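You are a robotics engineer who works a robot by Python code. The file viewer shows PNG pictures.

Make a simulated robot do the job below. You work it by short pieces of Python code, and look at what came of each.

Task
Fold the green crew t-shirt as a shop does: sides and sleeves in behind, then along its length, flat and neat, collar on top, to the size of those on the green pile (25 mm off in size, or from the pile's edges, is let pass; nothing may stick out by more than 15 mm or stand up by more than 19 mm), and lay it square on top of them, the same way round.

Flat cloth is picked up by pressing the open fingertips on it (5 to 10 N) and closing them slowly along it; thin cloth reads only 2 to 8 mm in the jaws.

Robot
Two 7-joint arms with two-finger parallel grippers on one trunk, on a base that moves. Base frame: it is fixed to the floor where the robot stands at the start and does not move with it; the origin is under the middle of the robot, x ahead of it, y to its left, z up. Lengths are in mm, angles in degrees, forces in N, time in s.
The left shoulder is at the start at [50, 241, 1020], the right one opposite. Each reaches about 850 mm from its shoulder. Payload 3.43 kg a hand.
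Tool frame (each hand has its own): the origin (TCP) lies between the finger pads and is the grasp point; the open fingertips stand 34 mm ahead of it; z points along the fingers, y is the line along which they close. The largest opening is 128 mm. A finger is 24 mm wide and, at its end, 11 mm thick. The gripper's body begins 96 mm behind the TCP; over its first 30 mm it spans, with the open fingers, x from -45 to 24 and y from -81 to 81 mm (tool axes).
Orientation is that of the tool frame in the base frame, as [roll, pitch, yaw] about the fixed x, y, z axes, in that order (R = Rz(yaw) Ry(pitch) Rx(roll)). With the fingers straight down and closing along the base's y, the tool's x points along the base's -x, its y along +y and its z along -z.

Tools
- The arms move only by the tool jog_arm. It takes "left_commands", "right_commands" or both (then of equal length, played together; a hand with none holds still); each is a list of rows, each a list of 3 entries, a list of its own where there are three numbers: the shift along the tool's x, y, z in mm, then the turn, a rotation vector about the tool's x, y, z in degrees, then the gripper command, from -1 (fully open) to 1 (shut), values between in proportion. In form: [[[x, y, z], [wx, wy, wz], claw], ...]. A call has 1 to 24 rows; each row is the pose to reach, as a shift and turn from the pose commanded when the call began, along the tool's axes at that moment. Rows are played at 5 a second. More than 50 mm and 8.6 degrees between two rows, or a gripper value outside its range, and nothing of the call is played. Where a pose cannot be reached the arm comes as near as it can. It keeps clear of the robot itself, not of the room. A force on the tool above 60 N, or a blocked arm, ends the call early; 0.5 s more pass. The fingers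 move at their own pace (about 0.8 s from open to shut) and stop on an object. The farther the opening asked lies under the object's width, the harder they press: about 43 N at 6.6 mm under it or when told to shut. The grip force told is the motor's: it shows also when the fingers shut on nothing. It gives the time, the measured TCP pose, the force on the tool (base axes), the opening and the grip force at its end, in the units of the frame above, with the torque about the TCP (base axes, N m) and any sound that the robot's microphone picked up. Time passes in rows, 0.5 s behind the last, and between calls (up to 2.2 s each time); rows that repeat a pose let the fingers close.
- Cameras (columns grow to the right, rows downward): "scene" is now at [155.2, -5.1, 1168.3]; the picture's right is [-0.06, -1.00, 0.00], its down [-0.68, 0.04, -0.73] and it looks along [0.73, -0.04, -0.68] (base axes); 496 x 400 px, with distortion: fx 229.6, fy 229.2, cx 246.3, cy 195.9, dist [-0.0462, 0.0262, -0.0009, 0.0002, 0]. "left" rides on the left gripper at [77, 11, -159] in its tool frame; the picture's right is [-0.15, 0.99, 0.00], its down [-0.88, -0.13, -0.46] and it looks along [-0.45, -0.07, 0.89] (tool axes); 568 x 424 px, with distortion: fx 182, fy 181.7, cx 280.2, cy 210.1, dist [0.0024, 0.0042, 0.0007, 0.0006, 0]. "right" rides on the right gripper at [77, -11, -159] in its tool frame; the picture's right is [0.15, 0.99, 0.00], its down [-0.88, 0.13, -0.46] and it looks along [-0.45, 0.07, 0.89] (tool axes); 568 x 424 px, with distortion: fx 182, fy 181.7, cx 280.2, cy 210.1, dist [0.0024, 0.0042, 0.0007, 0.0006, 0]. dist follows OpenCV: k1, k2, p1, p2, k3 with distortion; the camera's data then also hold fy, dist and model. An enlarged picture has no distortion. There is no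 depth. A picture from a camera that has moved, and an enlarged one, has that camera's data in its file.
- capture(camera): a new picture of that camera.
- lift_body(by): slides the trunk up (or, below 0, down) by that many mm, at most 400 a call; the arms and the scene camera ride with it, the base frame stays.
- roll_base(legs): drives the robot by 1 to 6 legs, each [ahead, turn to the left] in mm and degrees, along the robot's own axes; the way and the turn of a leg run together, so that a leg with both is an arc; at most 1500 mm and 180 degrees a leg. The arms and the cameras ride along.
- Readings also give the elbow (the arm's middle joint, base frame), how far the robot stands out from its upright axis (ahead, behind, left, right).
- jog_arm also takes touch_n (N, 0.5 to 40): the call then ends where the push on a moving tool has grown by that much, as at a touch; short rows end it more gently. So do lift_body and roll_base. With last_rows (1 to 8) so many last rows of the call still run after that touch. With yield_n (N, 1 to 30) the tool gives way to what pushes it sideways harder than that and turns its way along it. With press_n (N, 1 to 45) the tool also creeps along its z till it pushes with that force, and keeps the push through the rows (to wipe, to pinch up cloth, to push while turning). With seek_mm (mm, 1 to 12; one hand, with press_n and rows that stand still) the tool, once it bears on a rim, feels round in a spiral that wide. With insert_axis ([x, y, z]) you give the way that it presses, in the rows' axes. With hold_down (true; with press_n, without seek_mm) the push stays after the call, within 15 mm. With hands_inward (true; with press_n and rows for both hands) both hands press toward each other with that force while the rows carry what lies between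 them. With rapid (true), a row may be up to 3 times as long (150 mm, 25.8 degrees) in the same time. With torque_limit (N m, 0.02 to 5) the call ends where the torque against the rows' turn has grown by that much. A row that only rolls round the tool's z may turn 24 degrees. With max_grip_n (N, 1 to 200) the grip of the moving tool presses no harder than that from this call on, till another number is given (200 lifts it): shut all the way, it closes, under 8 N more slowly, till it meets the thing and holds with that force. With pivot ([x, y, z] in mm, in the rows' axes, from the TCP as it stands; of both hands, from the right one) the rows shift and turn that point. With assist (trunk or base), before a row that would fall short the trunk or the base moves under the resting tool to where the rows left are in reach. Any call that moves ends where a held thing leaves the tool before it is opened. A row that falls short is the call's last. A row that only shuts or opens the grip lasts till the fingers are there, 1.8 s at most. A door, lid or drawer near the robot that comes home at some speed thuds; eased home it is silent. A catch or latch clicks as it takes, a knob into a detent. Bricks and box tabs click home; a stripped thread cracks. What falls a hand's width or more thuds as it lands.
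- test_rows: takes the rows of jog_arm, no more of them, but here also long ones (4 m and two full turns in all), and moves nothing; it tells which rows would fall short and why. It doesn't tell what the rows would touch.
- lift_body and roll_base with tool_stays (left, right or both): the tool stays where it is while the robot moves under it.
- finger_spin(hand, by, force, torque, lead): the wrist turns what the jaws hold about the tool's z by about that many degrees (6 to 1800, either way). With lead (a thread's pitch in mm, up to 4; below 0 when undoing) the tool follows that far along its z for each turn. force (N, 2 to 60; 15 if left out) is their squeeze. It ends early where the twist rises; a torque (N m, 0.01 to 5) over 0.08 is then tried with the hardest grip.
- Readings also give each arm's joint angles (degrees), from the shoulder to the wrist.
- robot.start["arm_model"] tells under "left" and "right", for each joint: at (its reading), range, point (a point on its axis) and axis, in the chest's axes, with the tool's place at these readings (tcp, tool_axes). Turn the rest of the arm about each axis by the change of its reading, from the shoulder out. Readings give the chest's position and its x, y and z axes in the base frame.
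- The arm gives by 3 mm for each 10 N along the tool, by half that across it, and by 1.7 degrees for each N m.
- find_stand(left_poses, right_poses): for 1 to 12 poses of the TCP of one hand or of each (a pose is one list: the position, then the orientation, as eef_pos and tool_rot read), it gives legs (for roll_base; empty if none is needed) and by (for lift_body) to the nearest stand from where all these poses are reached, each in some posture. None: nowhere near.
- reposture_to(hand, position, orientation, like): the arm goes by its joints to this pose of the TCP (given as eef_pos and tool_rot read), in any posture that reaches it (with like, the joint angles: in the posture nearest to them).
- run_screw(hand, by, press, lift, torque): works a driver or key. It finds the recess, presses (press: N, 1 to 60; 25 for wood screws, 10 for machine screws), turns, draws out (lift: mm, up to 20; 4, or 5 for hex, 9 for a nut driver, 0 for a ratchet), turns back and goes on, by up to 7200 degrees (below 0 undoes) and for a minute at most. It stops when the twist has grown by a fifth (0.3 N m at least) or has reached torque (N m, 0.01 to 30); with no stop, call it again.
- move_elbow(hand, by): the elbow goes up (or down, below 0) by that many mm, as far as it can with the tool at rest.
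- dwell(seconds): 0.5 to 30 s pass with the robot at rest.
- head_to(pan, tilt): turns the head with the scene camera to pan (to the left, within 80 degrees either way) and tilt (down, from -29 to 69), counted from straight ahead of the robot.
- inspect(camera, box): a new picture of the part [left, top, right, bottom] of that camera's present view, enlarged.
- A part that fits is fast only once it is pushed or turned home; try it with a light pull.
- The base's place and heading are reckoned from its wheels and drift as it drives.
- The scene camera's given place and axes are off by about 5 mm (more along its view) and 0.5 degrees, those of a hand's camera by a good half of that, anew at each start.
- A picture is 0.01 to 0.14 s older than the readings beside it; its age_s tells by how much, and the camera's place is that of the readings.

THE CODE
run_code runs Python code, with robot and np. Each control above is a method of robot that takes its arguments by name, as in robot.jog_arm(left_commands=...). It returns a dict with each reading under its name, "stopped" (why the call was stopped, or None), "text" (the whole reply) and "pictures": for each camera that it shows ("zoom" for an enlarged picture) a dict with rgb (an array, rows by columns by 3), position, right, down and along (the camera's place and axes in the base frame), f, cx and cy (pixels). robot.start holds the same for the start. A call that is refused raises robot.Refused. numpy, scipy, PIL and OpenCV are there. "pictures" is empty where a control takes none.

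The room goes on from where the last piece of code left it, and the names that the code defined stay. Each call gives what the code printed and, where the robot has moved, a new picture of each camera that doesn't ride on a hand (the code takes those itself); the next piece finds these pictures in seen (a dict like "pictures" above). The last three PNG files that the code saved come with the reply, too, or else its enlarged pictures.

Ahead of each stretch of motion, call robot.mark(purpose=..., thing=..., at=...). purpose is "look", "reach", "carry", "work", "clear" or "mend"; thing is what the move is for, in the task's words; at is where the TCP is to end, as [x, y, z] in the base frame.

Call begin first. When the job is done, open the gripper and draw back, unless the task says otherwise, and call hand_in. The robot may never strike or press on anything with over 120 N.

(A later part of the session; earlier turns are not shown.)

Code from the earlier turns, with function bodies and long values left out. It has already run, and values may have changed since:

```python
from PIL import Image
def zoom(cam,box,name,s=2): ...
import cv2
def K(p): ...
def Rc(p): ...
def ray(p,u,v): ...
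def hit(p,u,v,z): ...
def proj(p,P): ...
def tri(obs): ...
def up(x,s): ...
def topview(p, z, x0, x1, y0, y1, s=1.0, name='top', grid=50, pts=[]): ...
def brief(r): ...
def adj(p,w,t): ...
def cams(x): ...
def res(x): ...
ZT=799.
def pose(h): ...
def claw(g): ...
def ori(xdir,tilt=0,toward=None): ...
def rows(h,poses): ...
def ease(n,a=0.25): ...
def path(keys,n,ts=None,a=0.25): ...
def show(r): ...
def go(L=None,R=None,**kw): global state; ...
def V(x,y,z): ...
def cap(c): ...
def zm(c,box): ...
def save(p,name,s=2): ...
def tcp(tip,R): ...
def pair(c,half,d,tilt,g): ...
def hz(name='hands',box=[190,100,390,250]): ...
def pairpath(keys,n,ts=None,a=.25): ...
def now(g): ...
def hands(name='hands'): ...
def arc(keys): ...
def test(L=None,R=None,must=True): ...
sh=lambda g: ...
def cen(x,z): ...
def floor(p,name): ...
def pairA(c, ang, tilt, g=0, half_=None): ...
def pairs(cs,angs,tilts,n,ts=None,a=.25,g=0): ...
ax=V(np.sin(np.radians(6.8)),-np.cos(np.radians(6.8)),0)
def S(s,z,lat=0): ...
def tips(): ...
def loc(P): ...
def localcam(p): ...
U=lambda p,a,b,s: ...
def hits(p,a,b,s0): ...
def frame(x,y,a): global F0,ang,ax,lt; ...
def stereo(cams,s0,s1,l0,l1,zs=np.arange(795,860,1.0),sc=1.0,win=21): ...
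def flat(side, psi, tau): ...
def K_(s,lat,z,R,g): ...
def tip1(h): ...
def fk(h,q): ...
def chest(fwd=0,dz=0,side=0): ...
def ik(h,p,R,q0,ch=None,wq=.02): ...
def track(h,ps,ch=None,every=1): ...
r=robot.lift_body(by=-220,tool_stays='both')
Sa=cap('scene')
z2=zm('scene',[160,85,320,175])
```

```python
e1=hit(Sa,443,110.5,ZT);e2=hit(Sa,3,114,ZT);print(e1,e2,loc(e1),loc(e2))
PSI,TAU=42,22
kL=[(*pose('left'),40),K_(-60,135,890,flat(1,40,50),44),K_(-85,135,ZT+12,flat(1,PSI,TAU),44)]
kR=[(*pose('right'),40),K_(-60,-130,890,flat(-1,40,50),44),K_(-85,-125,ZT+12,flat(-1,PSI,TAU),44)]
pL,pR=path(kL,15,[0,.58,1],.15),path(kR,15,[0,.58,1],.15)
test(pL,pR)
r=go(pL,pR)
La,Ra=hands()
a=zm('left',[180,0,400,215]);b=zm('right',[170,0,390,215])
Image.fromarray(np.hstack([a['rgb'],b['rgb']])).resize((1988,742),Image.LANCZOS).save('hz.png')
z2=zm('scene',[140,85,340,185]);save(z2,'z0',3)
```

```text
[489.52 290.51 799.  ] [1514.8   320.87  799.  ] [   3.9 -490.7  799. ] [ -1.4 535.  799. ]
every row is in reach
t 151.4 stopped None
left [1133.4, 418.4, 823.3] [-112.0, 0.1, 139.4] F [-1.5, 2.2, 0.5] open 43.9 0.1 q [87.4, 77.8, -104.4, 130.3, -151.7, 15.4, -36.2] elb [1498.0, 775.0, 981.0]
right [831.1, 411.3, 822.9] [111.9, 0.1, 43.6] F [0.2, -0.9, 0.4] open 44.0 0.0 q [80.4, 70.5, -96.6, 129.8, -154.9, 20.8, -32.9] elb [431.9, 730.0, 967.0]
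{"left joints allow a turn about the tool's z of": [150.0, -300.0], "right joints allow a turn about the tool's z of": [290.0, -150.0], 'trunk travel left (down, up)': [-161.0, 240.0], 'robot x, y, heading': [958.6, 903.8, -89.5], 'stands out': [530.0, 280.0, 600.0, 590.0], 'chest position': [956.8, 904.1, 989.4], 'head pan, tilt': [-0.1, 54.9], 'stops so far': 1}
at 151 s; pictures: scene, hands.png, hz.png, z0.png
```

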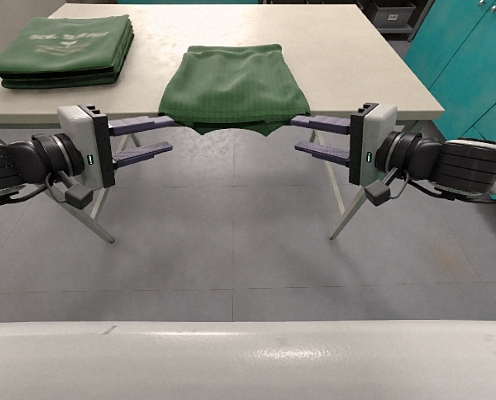

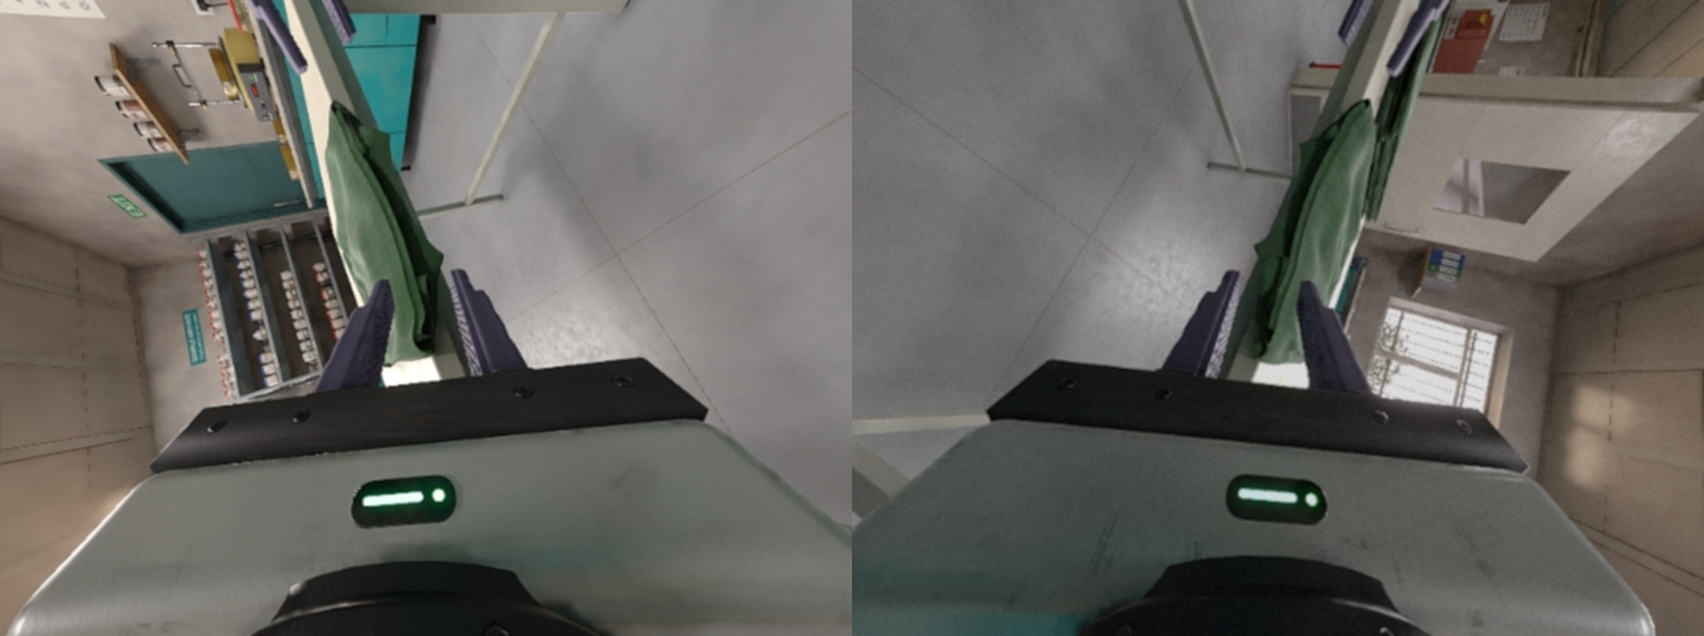

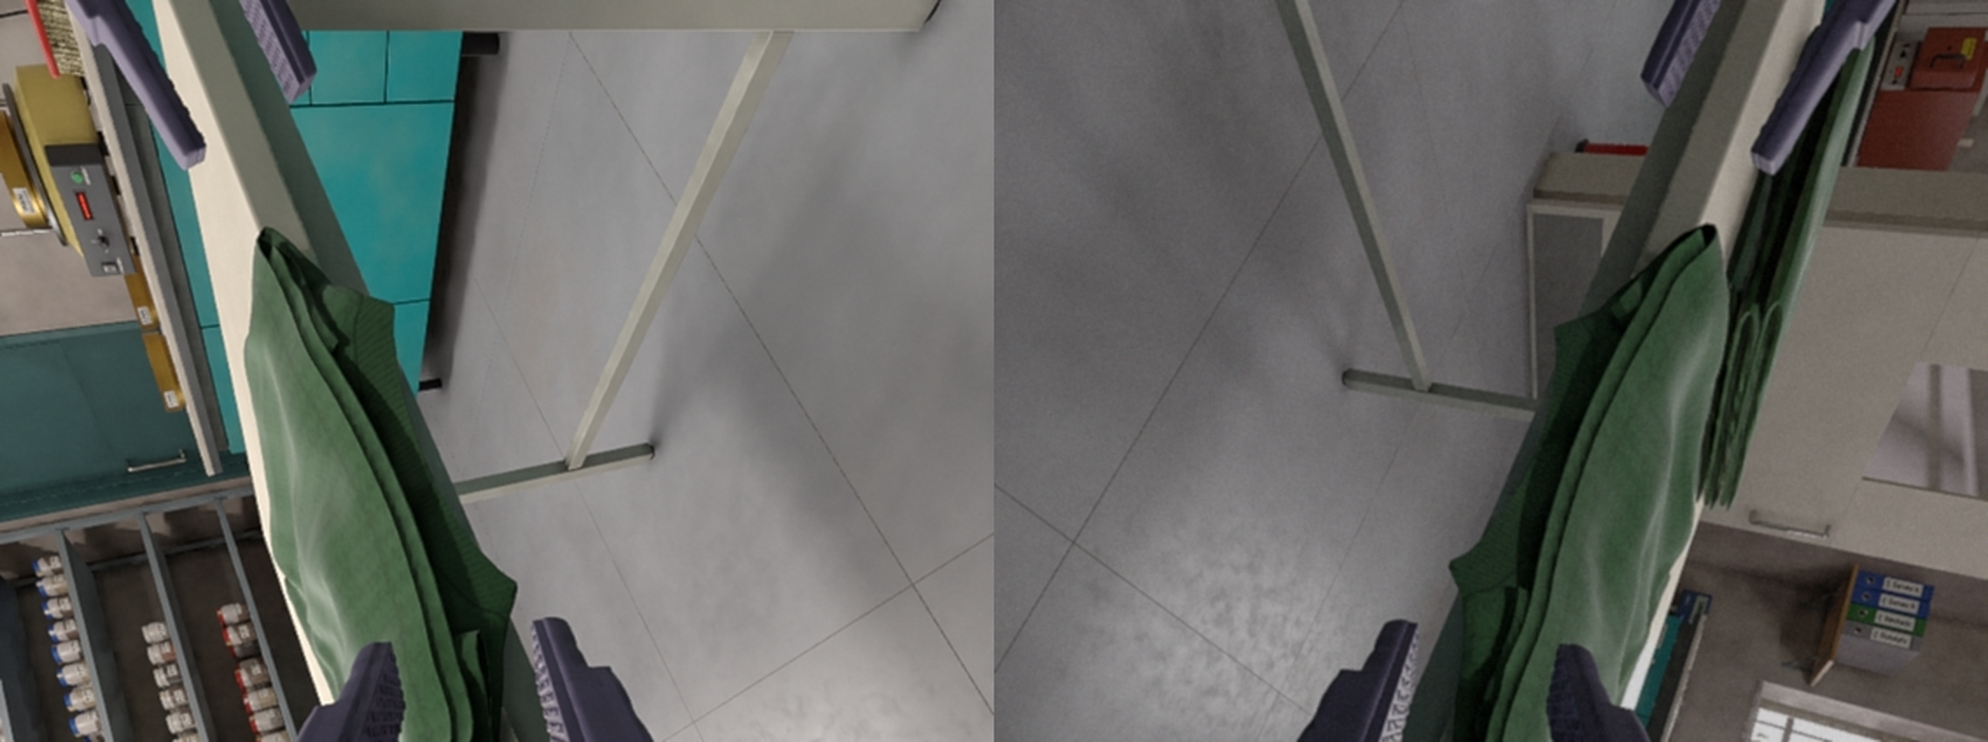

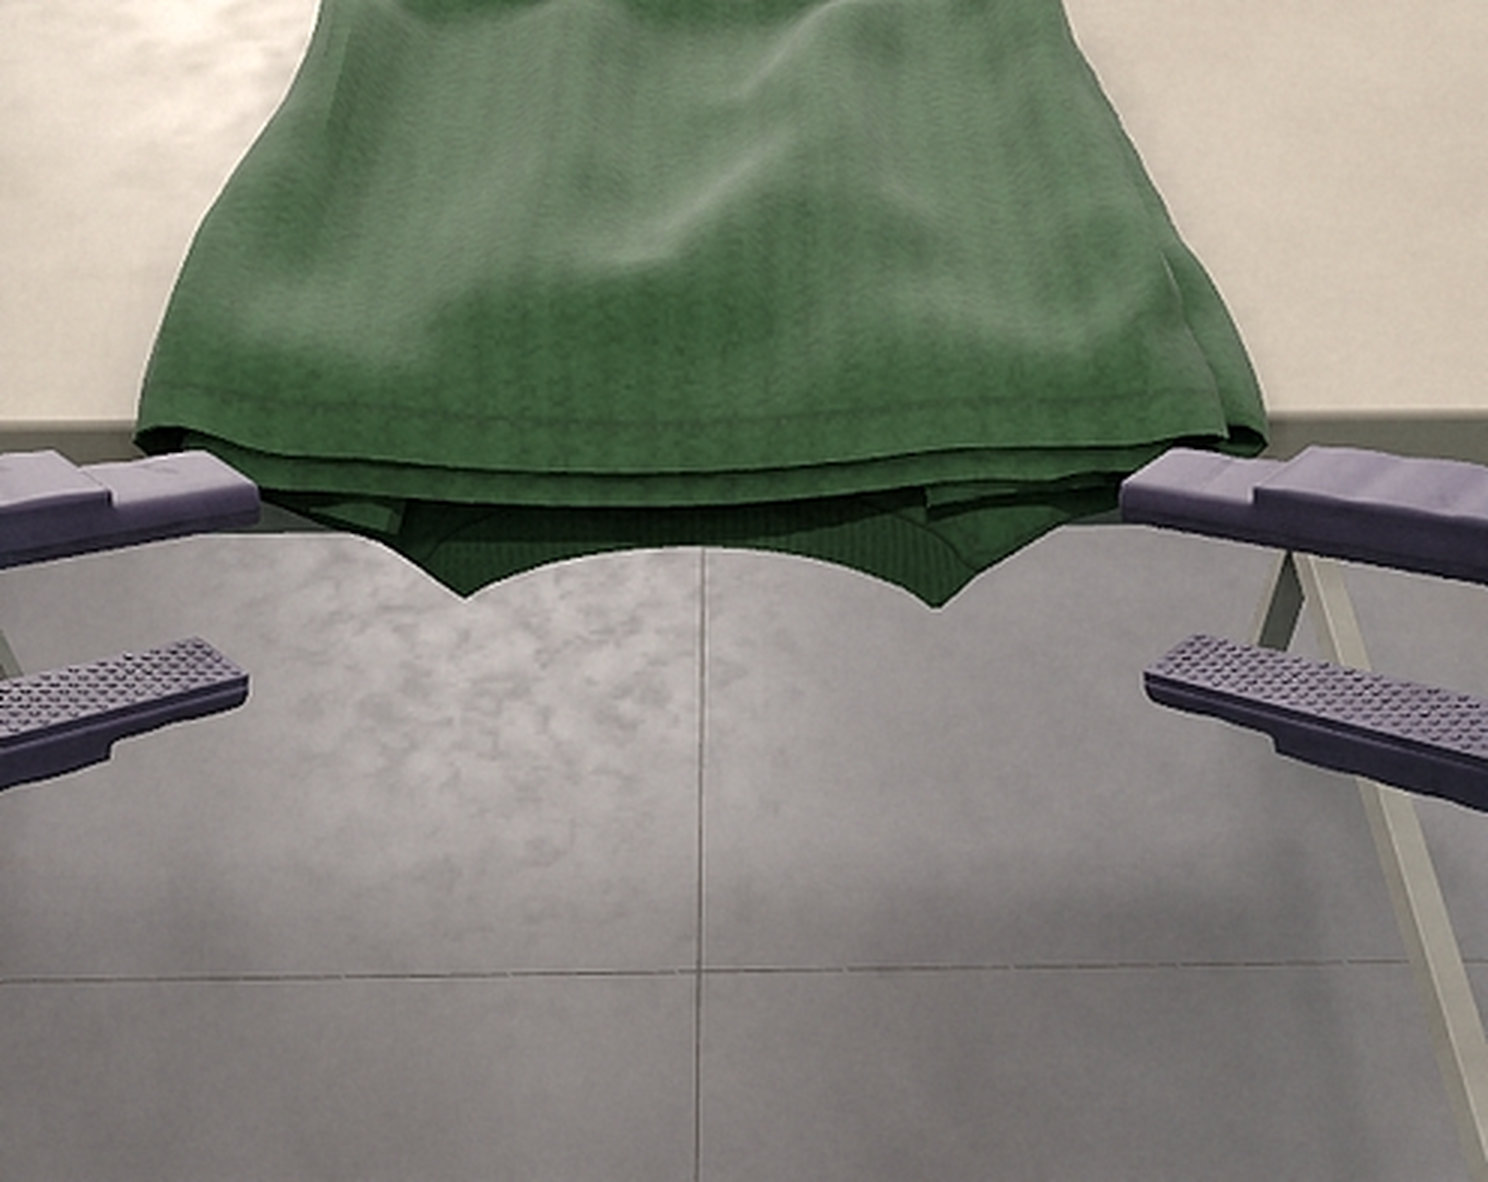

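```python
def endview(p,s0,l0,l1,z0,z1,sc=5,gain=1.0):
    p=localcam(p);W=int((l1-l0)*sc);H=int((z1-z0)*sc)
    Ls,Zs=np.meshgrid(l1-(np.arange(W)+.5)/sc,z1-(np.arange(H)+.5)/sc)
    uv=proj(p,np.stack([np.full_like(Ls,s0),Ls,Zs],-1).reshape(-1,3)).reshape(H,W,2).astype(np.float32)
    im=cv2.remap(np.ascontiguousarray(p['rgb']),uv[...,0],uv[...,1],cv2.INTER_CUBIC)
    im=(255*(im/255.)**(1/gain)).astype(np.uint8);ov=im.copy()
    for l in range(int(np.ceil(l0/20))*20,l1,20): c=int((l1-l)*sc);cv2.line(ov,(c,0),(c,H),(255,255,0),1)
    for z in range(int(np.ceil(z0/10))*10,z1,10): r=int((z1-z)*sc);cv2.line(ov,(0,r),(W,r),(255,255,0),1)
    im=cv2.addWeighted(ov,.2,im,.8,0)
    for l in range(int(np.ceil(l0/20))*20,l1,20): cv2.putText(im,str(l),(int((l1-l)*sc)+2,12),0,.4,(255,0,0),1)
    for z in range(int(np.ceil(z0/10))*10,z1,10): cv2.putText(im,str(z),(2,int((z1-z)*sc)-2),0,.4,(255,0,0),1)
    return im
a1=zm('left',[200,50,340,260]);b1=zm('right',[240,50,380,260])
Image.fromarray(np.vstack([endview(q,-38,-185,185,755,840,4.5,1.7) for q in(a1,b1,z2)])).save('end.png')
sa=1988/2/568
print('tipL',tri([U(z2,465,598,3),U(a,517,583,sa),U(b,1555-994,327,sa)]))
for n,o in dict(tipL=[U(z2,465,598,3),U(a,517,583,sa),U(b,1555-994,327,sa)],tipR=[U(z2,935,608,3),U(a,393,305,sa),U(b,1450-994,566,sa)],
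  flR=[U(z2,926,488,3),U(a,333,352,sa),U(b,1523-994,590,sa)],flL=[U(z2,400,530,3),U(a,478,632,sa),U(b,1608-994,313,sa)]).items():
    P,e=tri(o);print(n,loc(P),np.round(e,1))
```

```text
tipL (array([1063.49,  335.39,  754.07]), [np.float64(0.9681992605498636), np.float64(0.2999480234783854), np.float64(0.7081363939543611)])
tipL [-27.   84.2 754.1] [1.  0.3 0.7]
tipR [-40.8 -69.  760.9] [2.2 0.8 1.8]
flR [-23.9 -64.1 792.5] [1.1 1.1 1.1]
flL [-23.9 100.8 778.5] [0.8 1.5 0.9]
at 151 s; pictures: end.png
```

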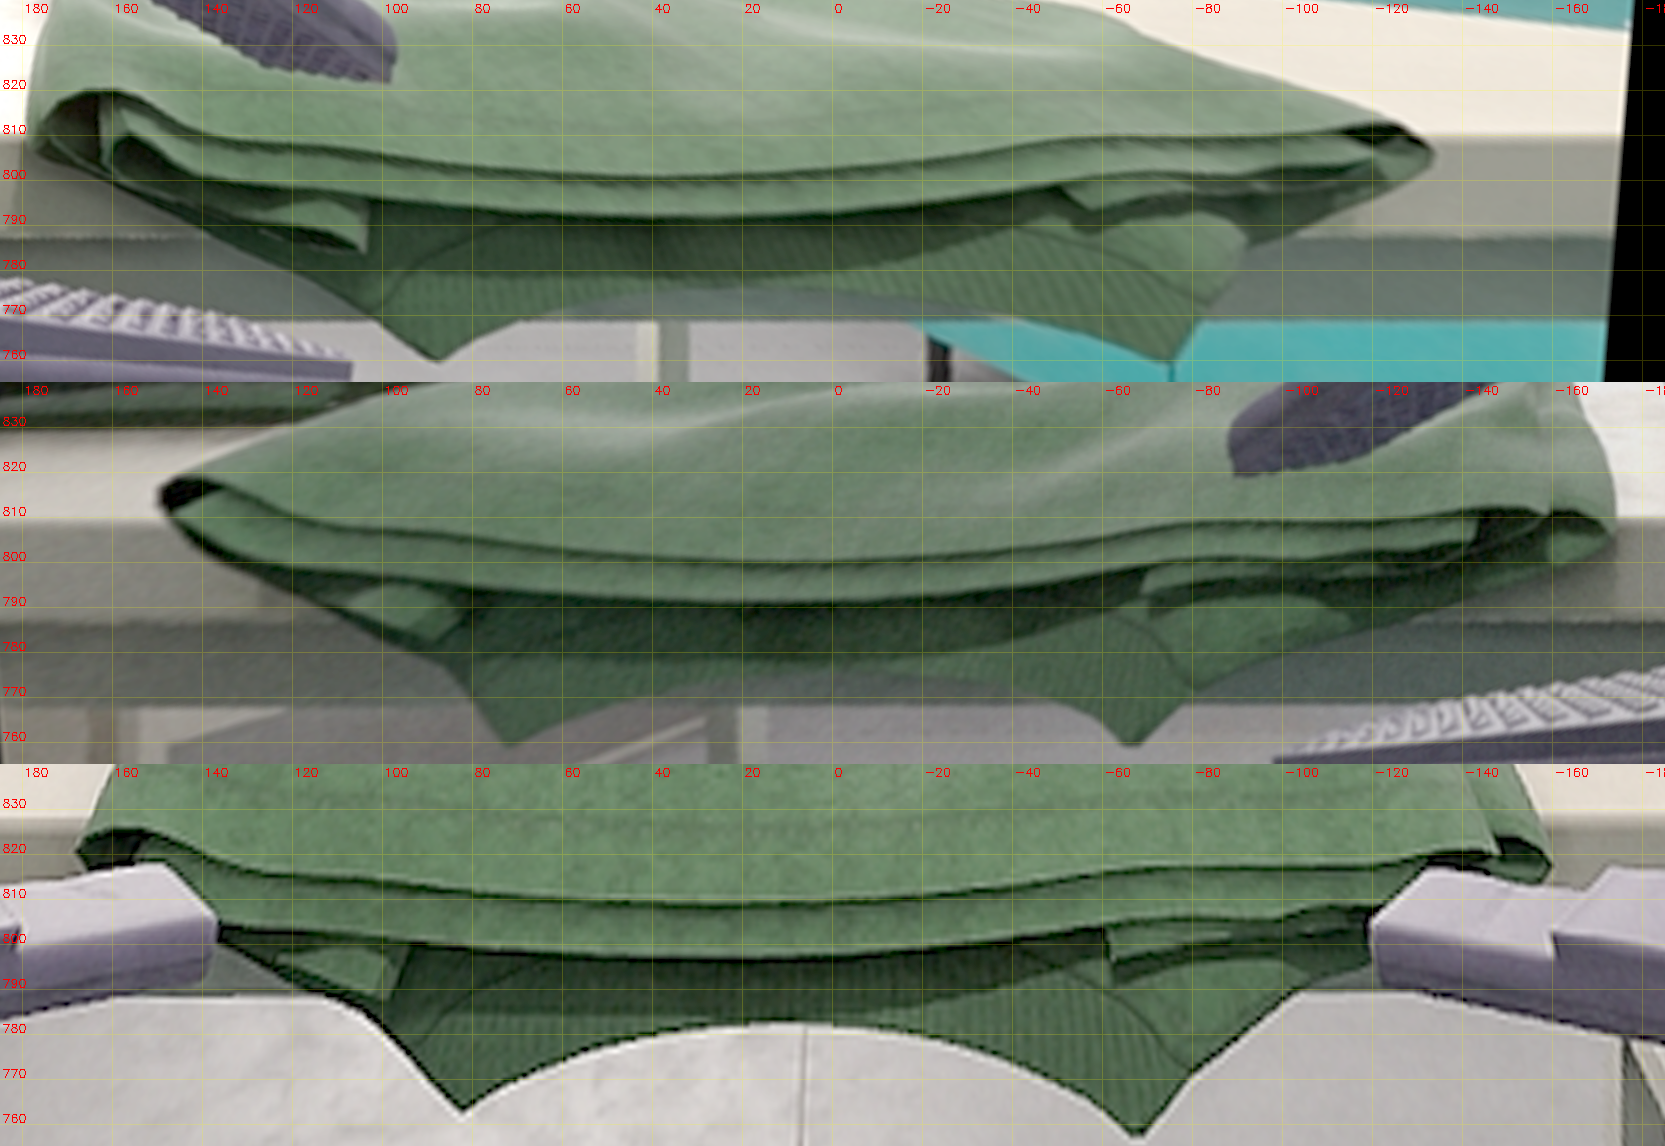

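```python
def pad(side,s,lat,z,g,R=None,gc=None):
    R=R or flat(side,PSI,TAU);y=R.apply([0,1,0]);y=y*np.sign(y[2])
    return (tcp(S(s,z,lat)+y*g/2+R.apply([12,0,0]),R),R,g if gc is None else gc)
g=60
kL=[(*pose('left'),44),pad(1,-60,138,785,g),pad(1,-42,138,770,g),pad(1,-13,138,770,g),pad(1,-13,138,818,g)]
kR=[(*pose('right'),44),pad(-1,-32,-90,803,g),pad(-1,-31,-90,774,g),pad(-1,-10,-90,774,g),pad(-1,-10,-90,818,g)]
def seg(keys,ns):
    o=[]
    for a_,b_,n in zip(keys,keys[1:],ns): o+=path([a_,b_],n,a=.01)
    return o
pL,pR=seg(kL,[5,4,4,6]),seg(kR,[5,4,4,6])
test(pL,pR)
robot.mark(purpose='mend',thing='green crew t-shirt, take the hem half to open it',at=pL[-1][0].round().tolist())
r=go(pL,pR)
def ends(s0=-15):
    a1=zm('left',[190,60,370,270]);b1=zm('right',[200,60,380,270]);z2=zm('scene',[140,75,340,175])
    Image.fromarray(np.hstack([np.rot90(a1['rgb'],-1),np.rot90(b1['rgb'],1)])).resize((1696,1136),Image.LANCZOS).point(lambda v:int(255*(v/255)**.65)).save('hz.png');save(z2,'z0',3)
    return a1,b1,z2
a1,b1,z2=ends()
```

```text
every row is in reach
t 155.6 stopped None
left [1122.3, 346.0, 857.5] [-112.0, 0.0, 139.3] F [-0.8, 3.3, -0.7] open 60.4 0.0 q [95.7, 66.8, -105.1, 116.9, -126.3, 14.9, -53.7] elb [1477.0, 719.0, 998.0]
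right [884.0, 336.8, 858.0] [112.0, 0.0, 43.2] F [-1.1, 0.9, 0.0] open 60.2 0.4 q [83.4, 54.0, -90.3, 115.6, -139.2, 26.2, -42.5] elb [479.0, 653.0, 966.0]
{"left joints allow a turn about the tool's z of": [160.0, -310.0], "right joints allow a turn about the tool's z of": [300.0, -160.0], 'trunk travel left (down, up)': [-161.0, 240.0], 'robot x, y, heading': [958.6, 903.8, -89.5], 'stands out': [610.0, 280.0, 580.0, 540.0], 'chest position': [956.8, 904.2, 989.4], 'head pan, tilt': [-0.1, 54.9], 'stops so far': 1}
at 156 s; pictures: scene, hz.png, z0.png
```

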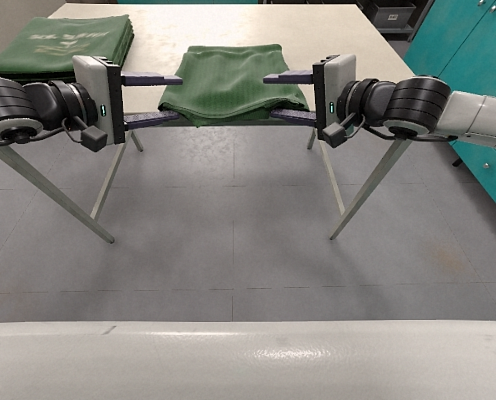

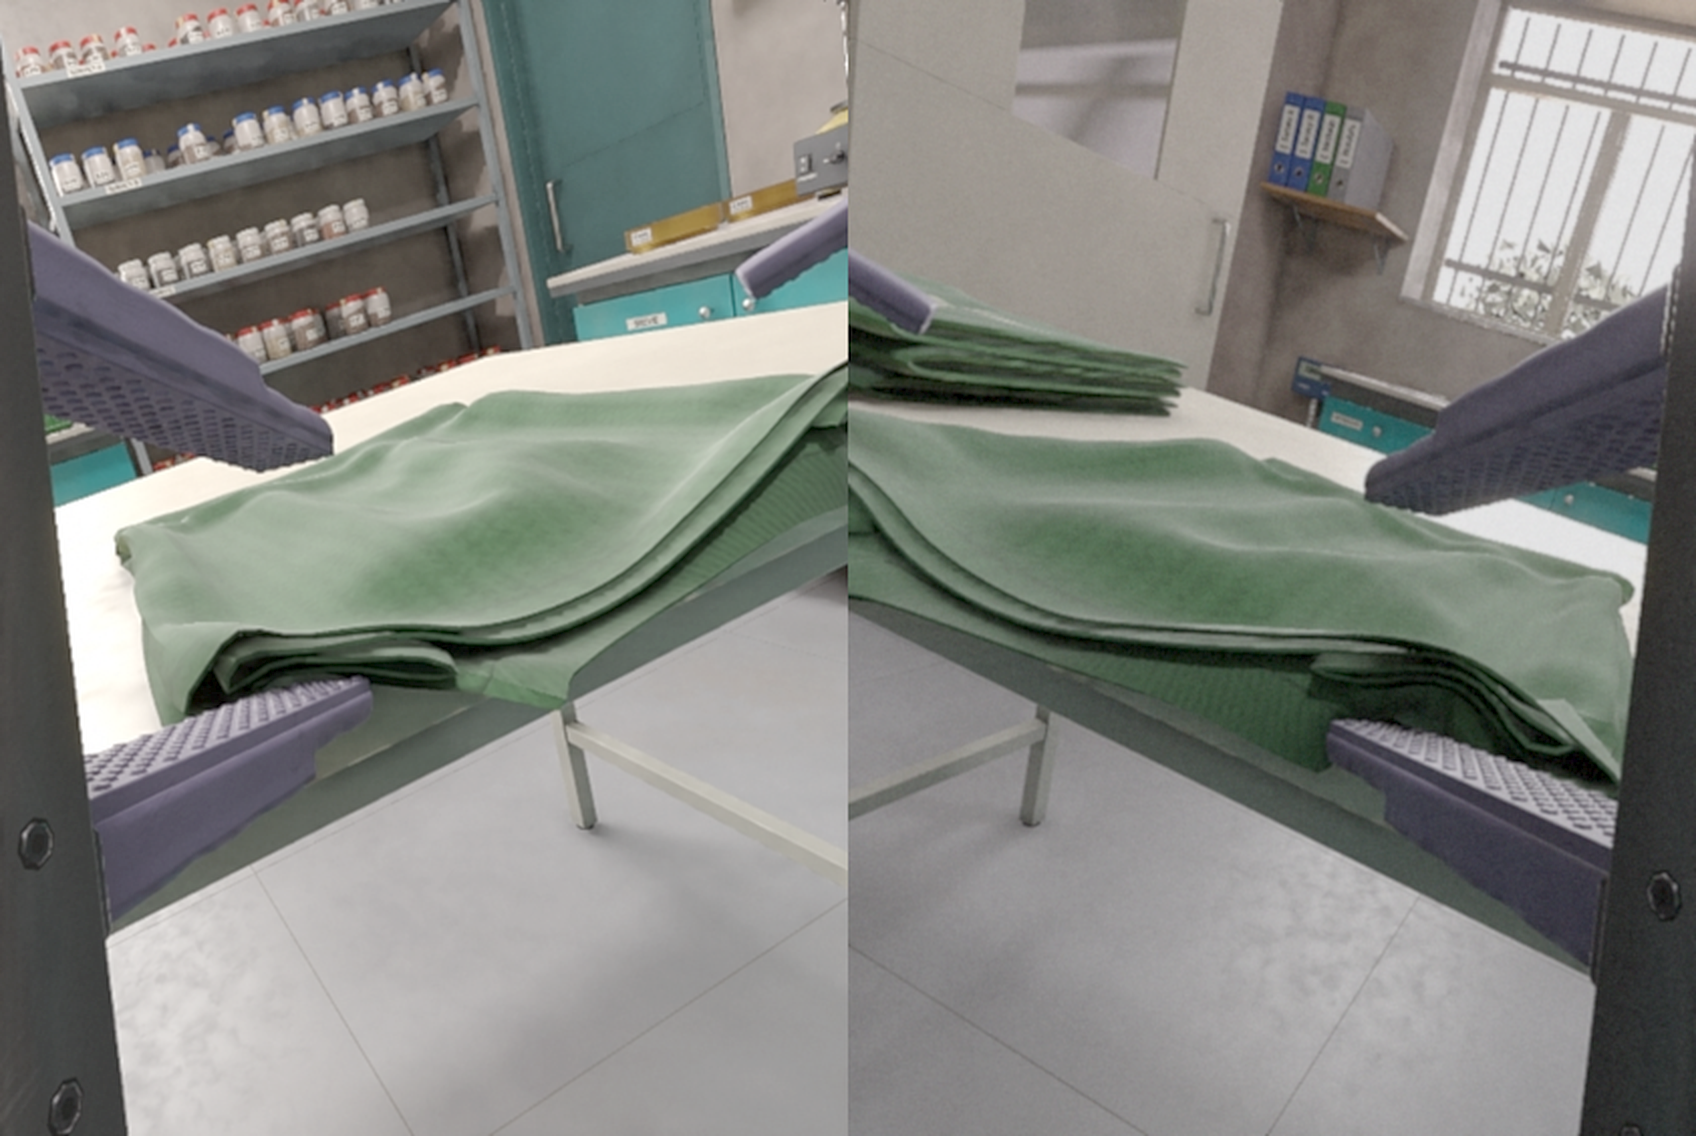

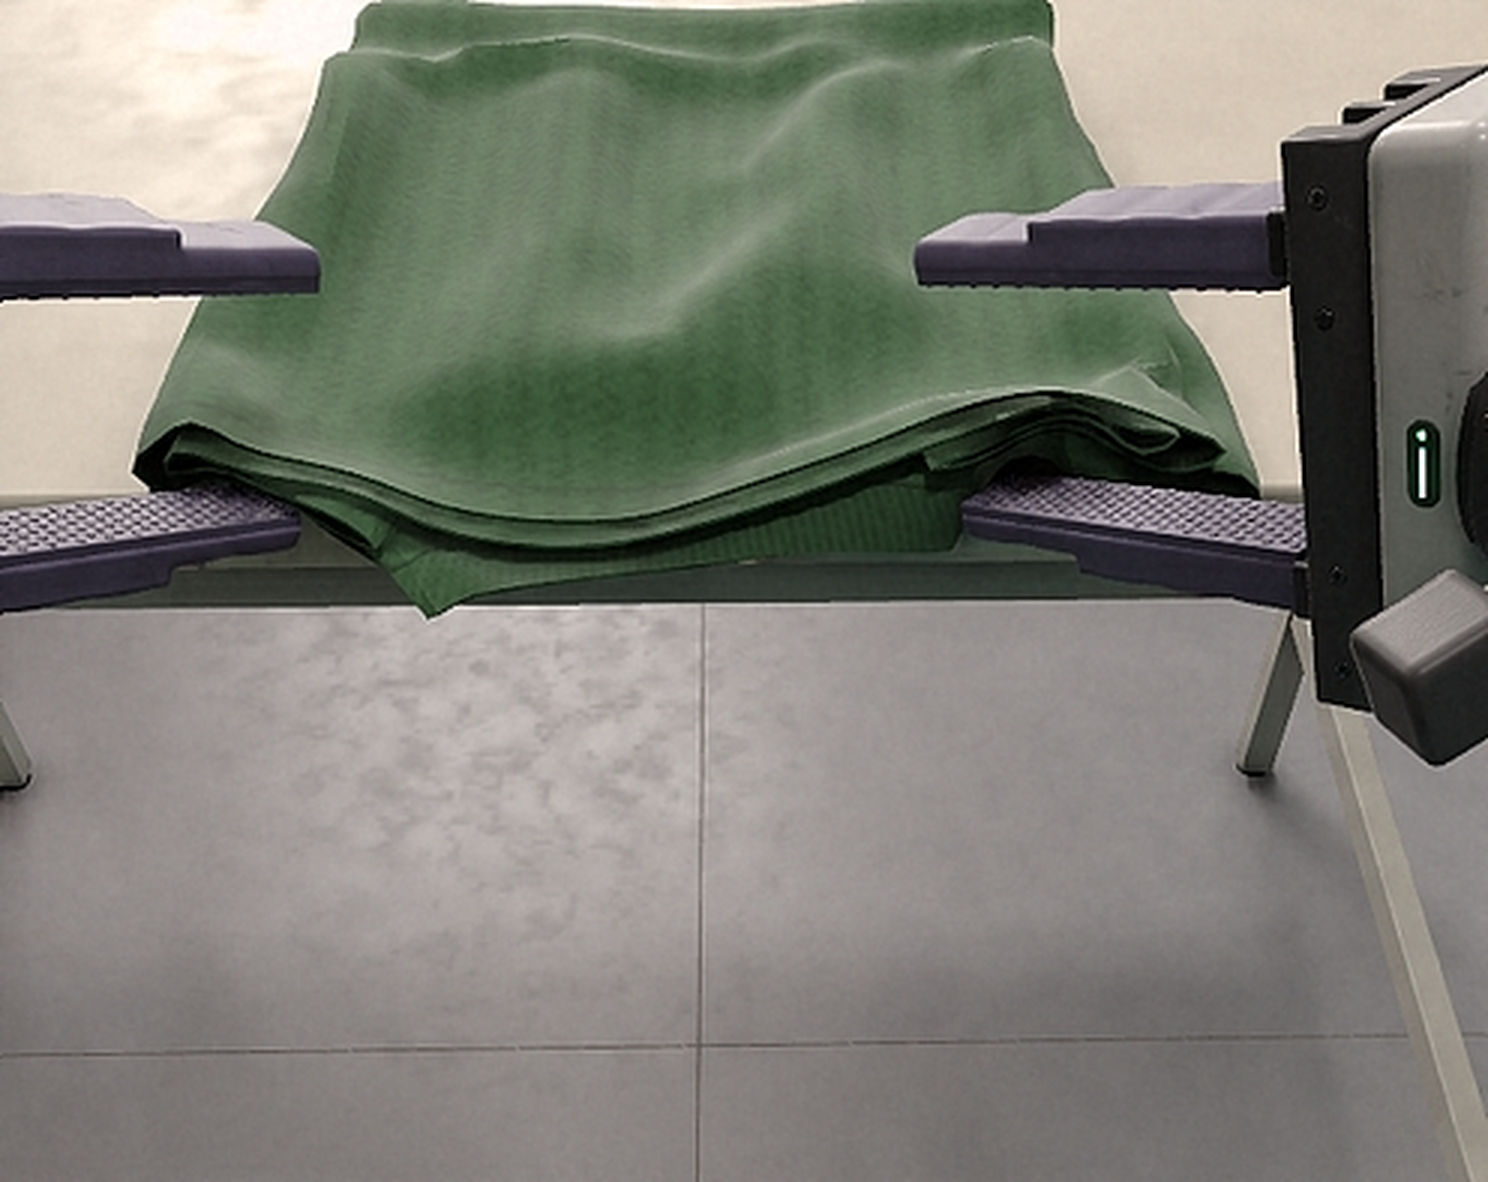

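```python
kL=[(*pose('left'),g),pad(1,-8,138,826,g),pad(1,-2,136,830,g),pad(1,8,134,830,g)]
kR=[(*pose('right'),g),pad(-1,-15,-92,824,g),pad(-1,-9,-94,836,g),pad(-1,8,-98,836,g)]
pL,pR=seg(kL,[3,3,4]),seg(kR,[3,3,4])
r=go(pL,pR)
a1,b1,z2=ends()
```

```text
t 158.2 stopped None
left [1118.2, 324.5, 871.0] [-112.0, 0.0, 139.3] F [-0.6, 3.1, -0.9] open 60.4 0.0 q [99.8, 63.1, -107.6, 112.5, -118.6, 14.1, -58.6] elb [1468.0, 703.0, 1010.0]
right [877.6, 318.5, 877.0] [112.0, 0.0, 43.2] F [-0.6, 0.0, 0.8] open 60.2 0.0 q [90.1, 53.3, -94.6, 111.8, -131.2, 23.5, -46.8] elb [481.0, 649.0, 988.0]
{"left joints allow a turn about the tool's z of": [160.0, -250.0], "right joints allow a turn about the tool's z of": [300.0, -170.0], 'trunk travel left (down, up)': [-161.0, 240.0], 'robot x, y, heading': [958.6, 903.8, -89.5], 'stands out': [630.0, 280.0, 580.0, 540.0], 'chest position': [956.8, 904.2, 989.5], 'head pan, tilt': [-0.1, 54.9], 'stops so far': 1}
at 158 s; pictures: scene, hz.png, z0.png
```

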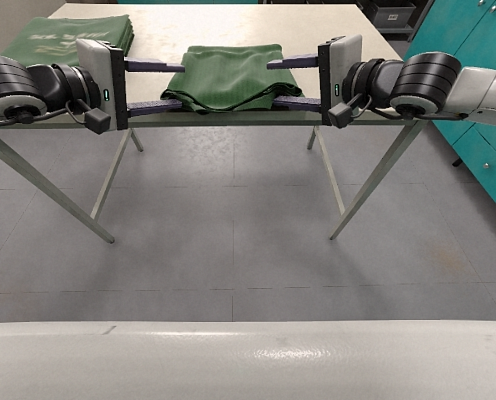

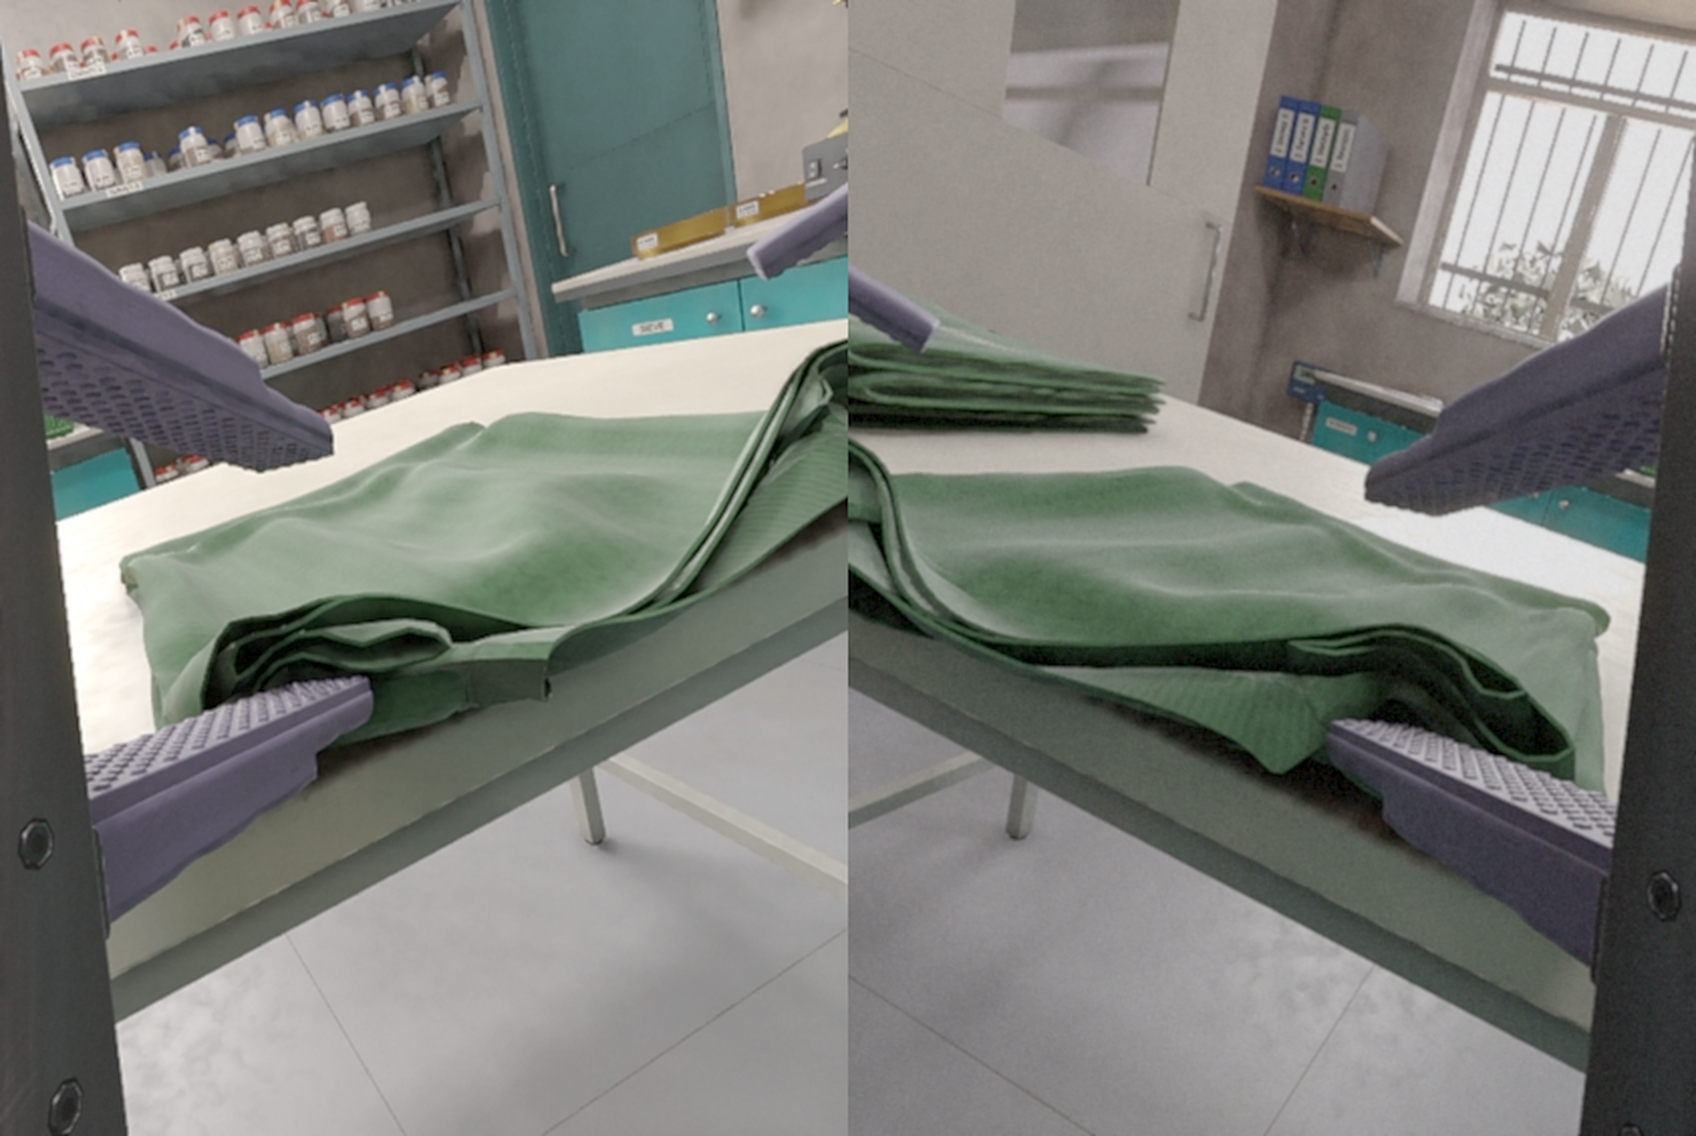

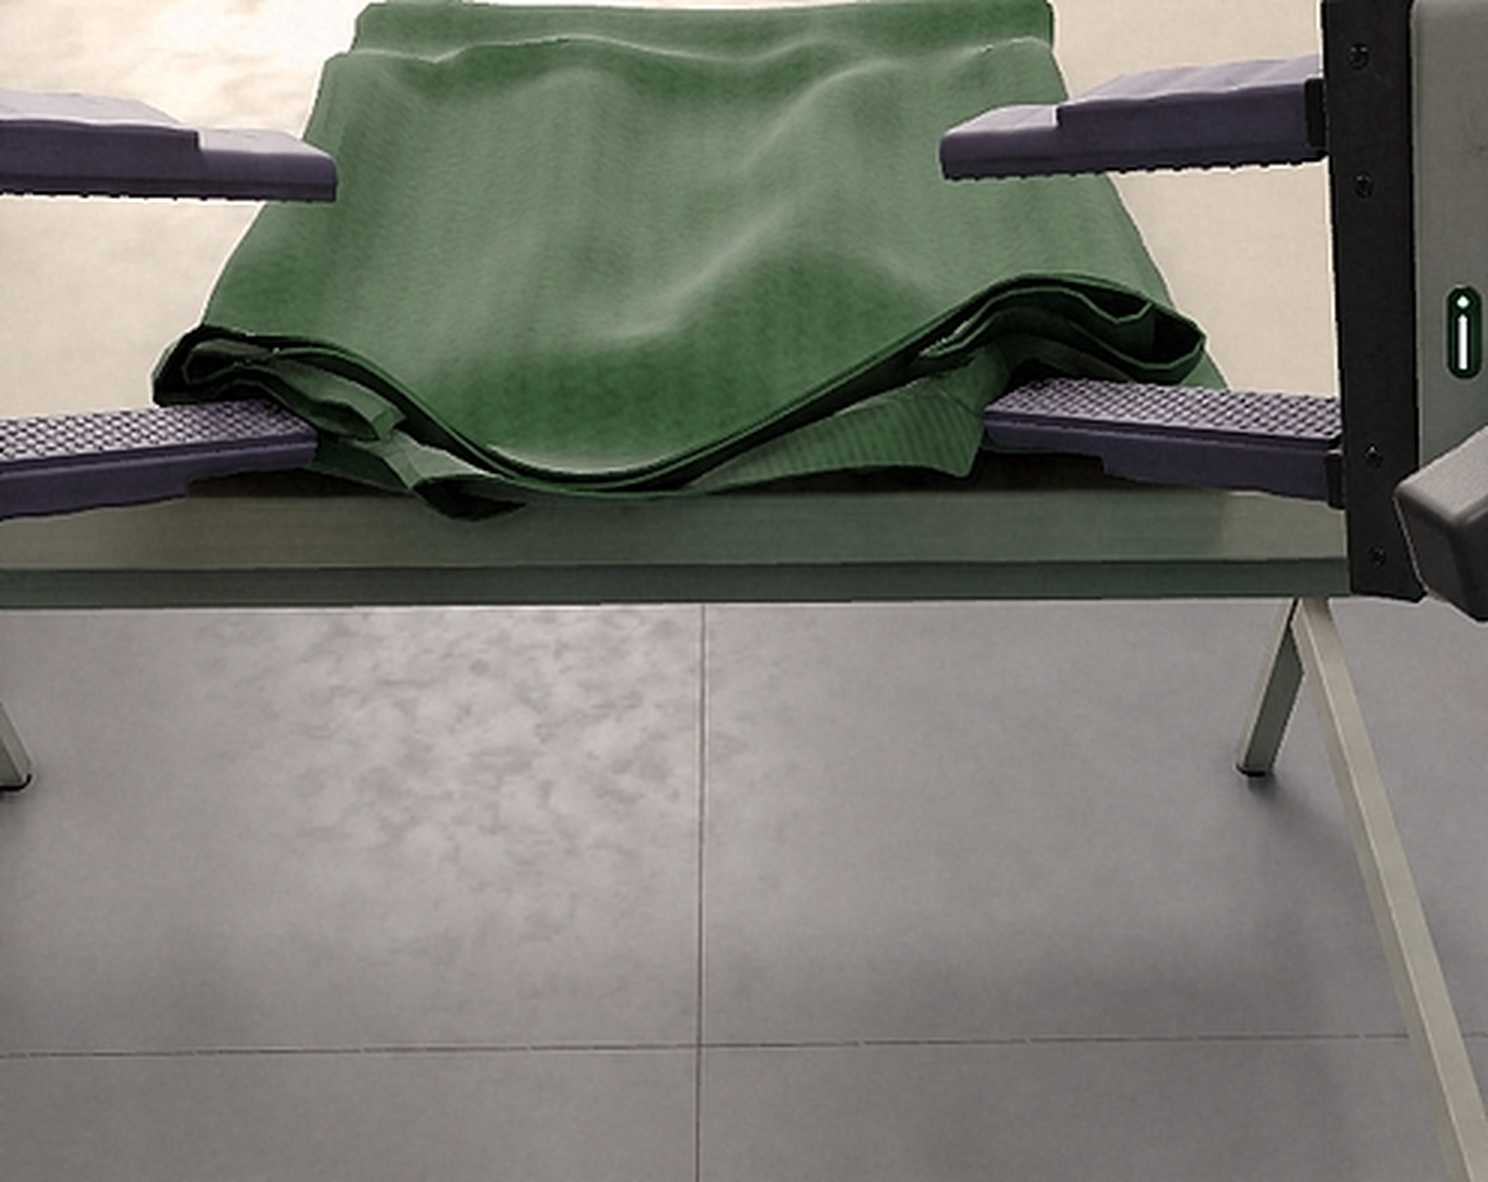

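```python
def UL(x,y,p=None): # from the rotated left picture
    X,Y=up(x,2),up(y,2);return (p or a1,Y,423-X)
def UR(x,y,p=None):
    X,Y=up(x-848,2),up(y,2);return (p or b1,567-Y,X)
for n,o in dict(rollR=[U(z2,1203,340,3),UR(1572,752)],innerR=[U(z2,1142,315,3),UR(1520,695)],flapR=[U(z2,920,352,3),UR(1288,648)],tipR=[U(z2,968,474,3),UR(1278,773)],
   rollL=[U(z2,155,385,3),UL(203,705)],innerL=[U(z2,187,362,3),UL(236,668)],flapL=[U(z2,385,435,3),UL(450,655)],tipL=[U(z2,470,520,3),UL(550,698)],
   padR=[U(z2,988,402,3),UR(1333,722)],padL=[U(z2,315,432,3),UL(372,682)]).items():
    P,e=tri(o);print(n,loc(P),np.round(e,1))
```

```text
rollR [   7.  -142.8  846.9] [0.9 0.9]
innerR [   7.6 -124.   855.1] [1.8 1.8]
flapR [  0.4 -58.8 846. ] [0.4 0.4]
tipR [-18.4 -73.9 819.4] [0.1 0.1]
rollL [ -8.9 160.9 842.9] [0.2 0.2]
innerL [ -8.2 149.9 848.9] [0.7 0.7]
flapL [-18.6  96.1 832.4] [0.7 0.7]
tipL [-26.9  74.2 811.2] [0.5 0.5]
padR [ -3.6 -79.7 832.6] [0.4 0.4]
padL [-14.  117.3 831.4] [0.1 0.1]
at 158 s; pictures: none, as the robot has not moved
```

```python
kL=[(*pose('left'),g),pad(1,9,134,838,30),pad(1,10,134,840,5,gc=0),pad(1,10,134,840,5,gc=0),pad(1,-8,134,868,5,gc=0)]
kR=[(*pose('right'),g),pad(-1,-8,-102,836,g),pad(-1,-25,-108,836,g),pad(-1,-32,-110,836,g),pad(-1,-32,-110,836,g)]
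pL,pR=seg(kL,[3,3,4,4]),seg(kR,[3,3,4,4])
r=go(pL,pR)
a1,b1,z2=ends()
```

```text
t 161.8 stopped None
left [1123.6, 348.8, 883.2] [-112.1, 0.0, 139.7] F [-1.1, 2.2, 0.2] open 4.2 43.0 q [101.4, 67.4, -107.2, 118.2, -120.7, 16.8, -56.2] elb [1478.0, 723.0, 1013.0]
right [863.8, 358.6, 875.7] [112.0, 0.0, 43.7] F [0.2, -0.7, 0.5] open 60.2 0.0 q [87.5, 59.9, -92.5, 120.8, -134.8, 25.3, -44.7] elb [459.0, 678.0, 983.0]
{"left joints allow a turn about the tool's z of": [160.0, -250.0], "right joints allow a turn about the tool's z of": [300.0, -170.0], 'trunk travel left (down, up)': [-161.0, 240.0], 'robot x, y, heading': [958.6, 903.8, -89.5], 'stands out': [590.0, 280.0, 590.0, 560.0], 'chest position': [956.8, 904.1, 991.8], 'head pan, tilt': [-0.1, 54.9], 'stops so far': 1}
at 162 s; pictures: scene, hz.png, z0.png
```

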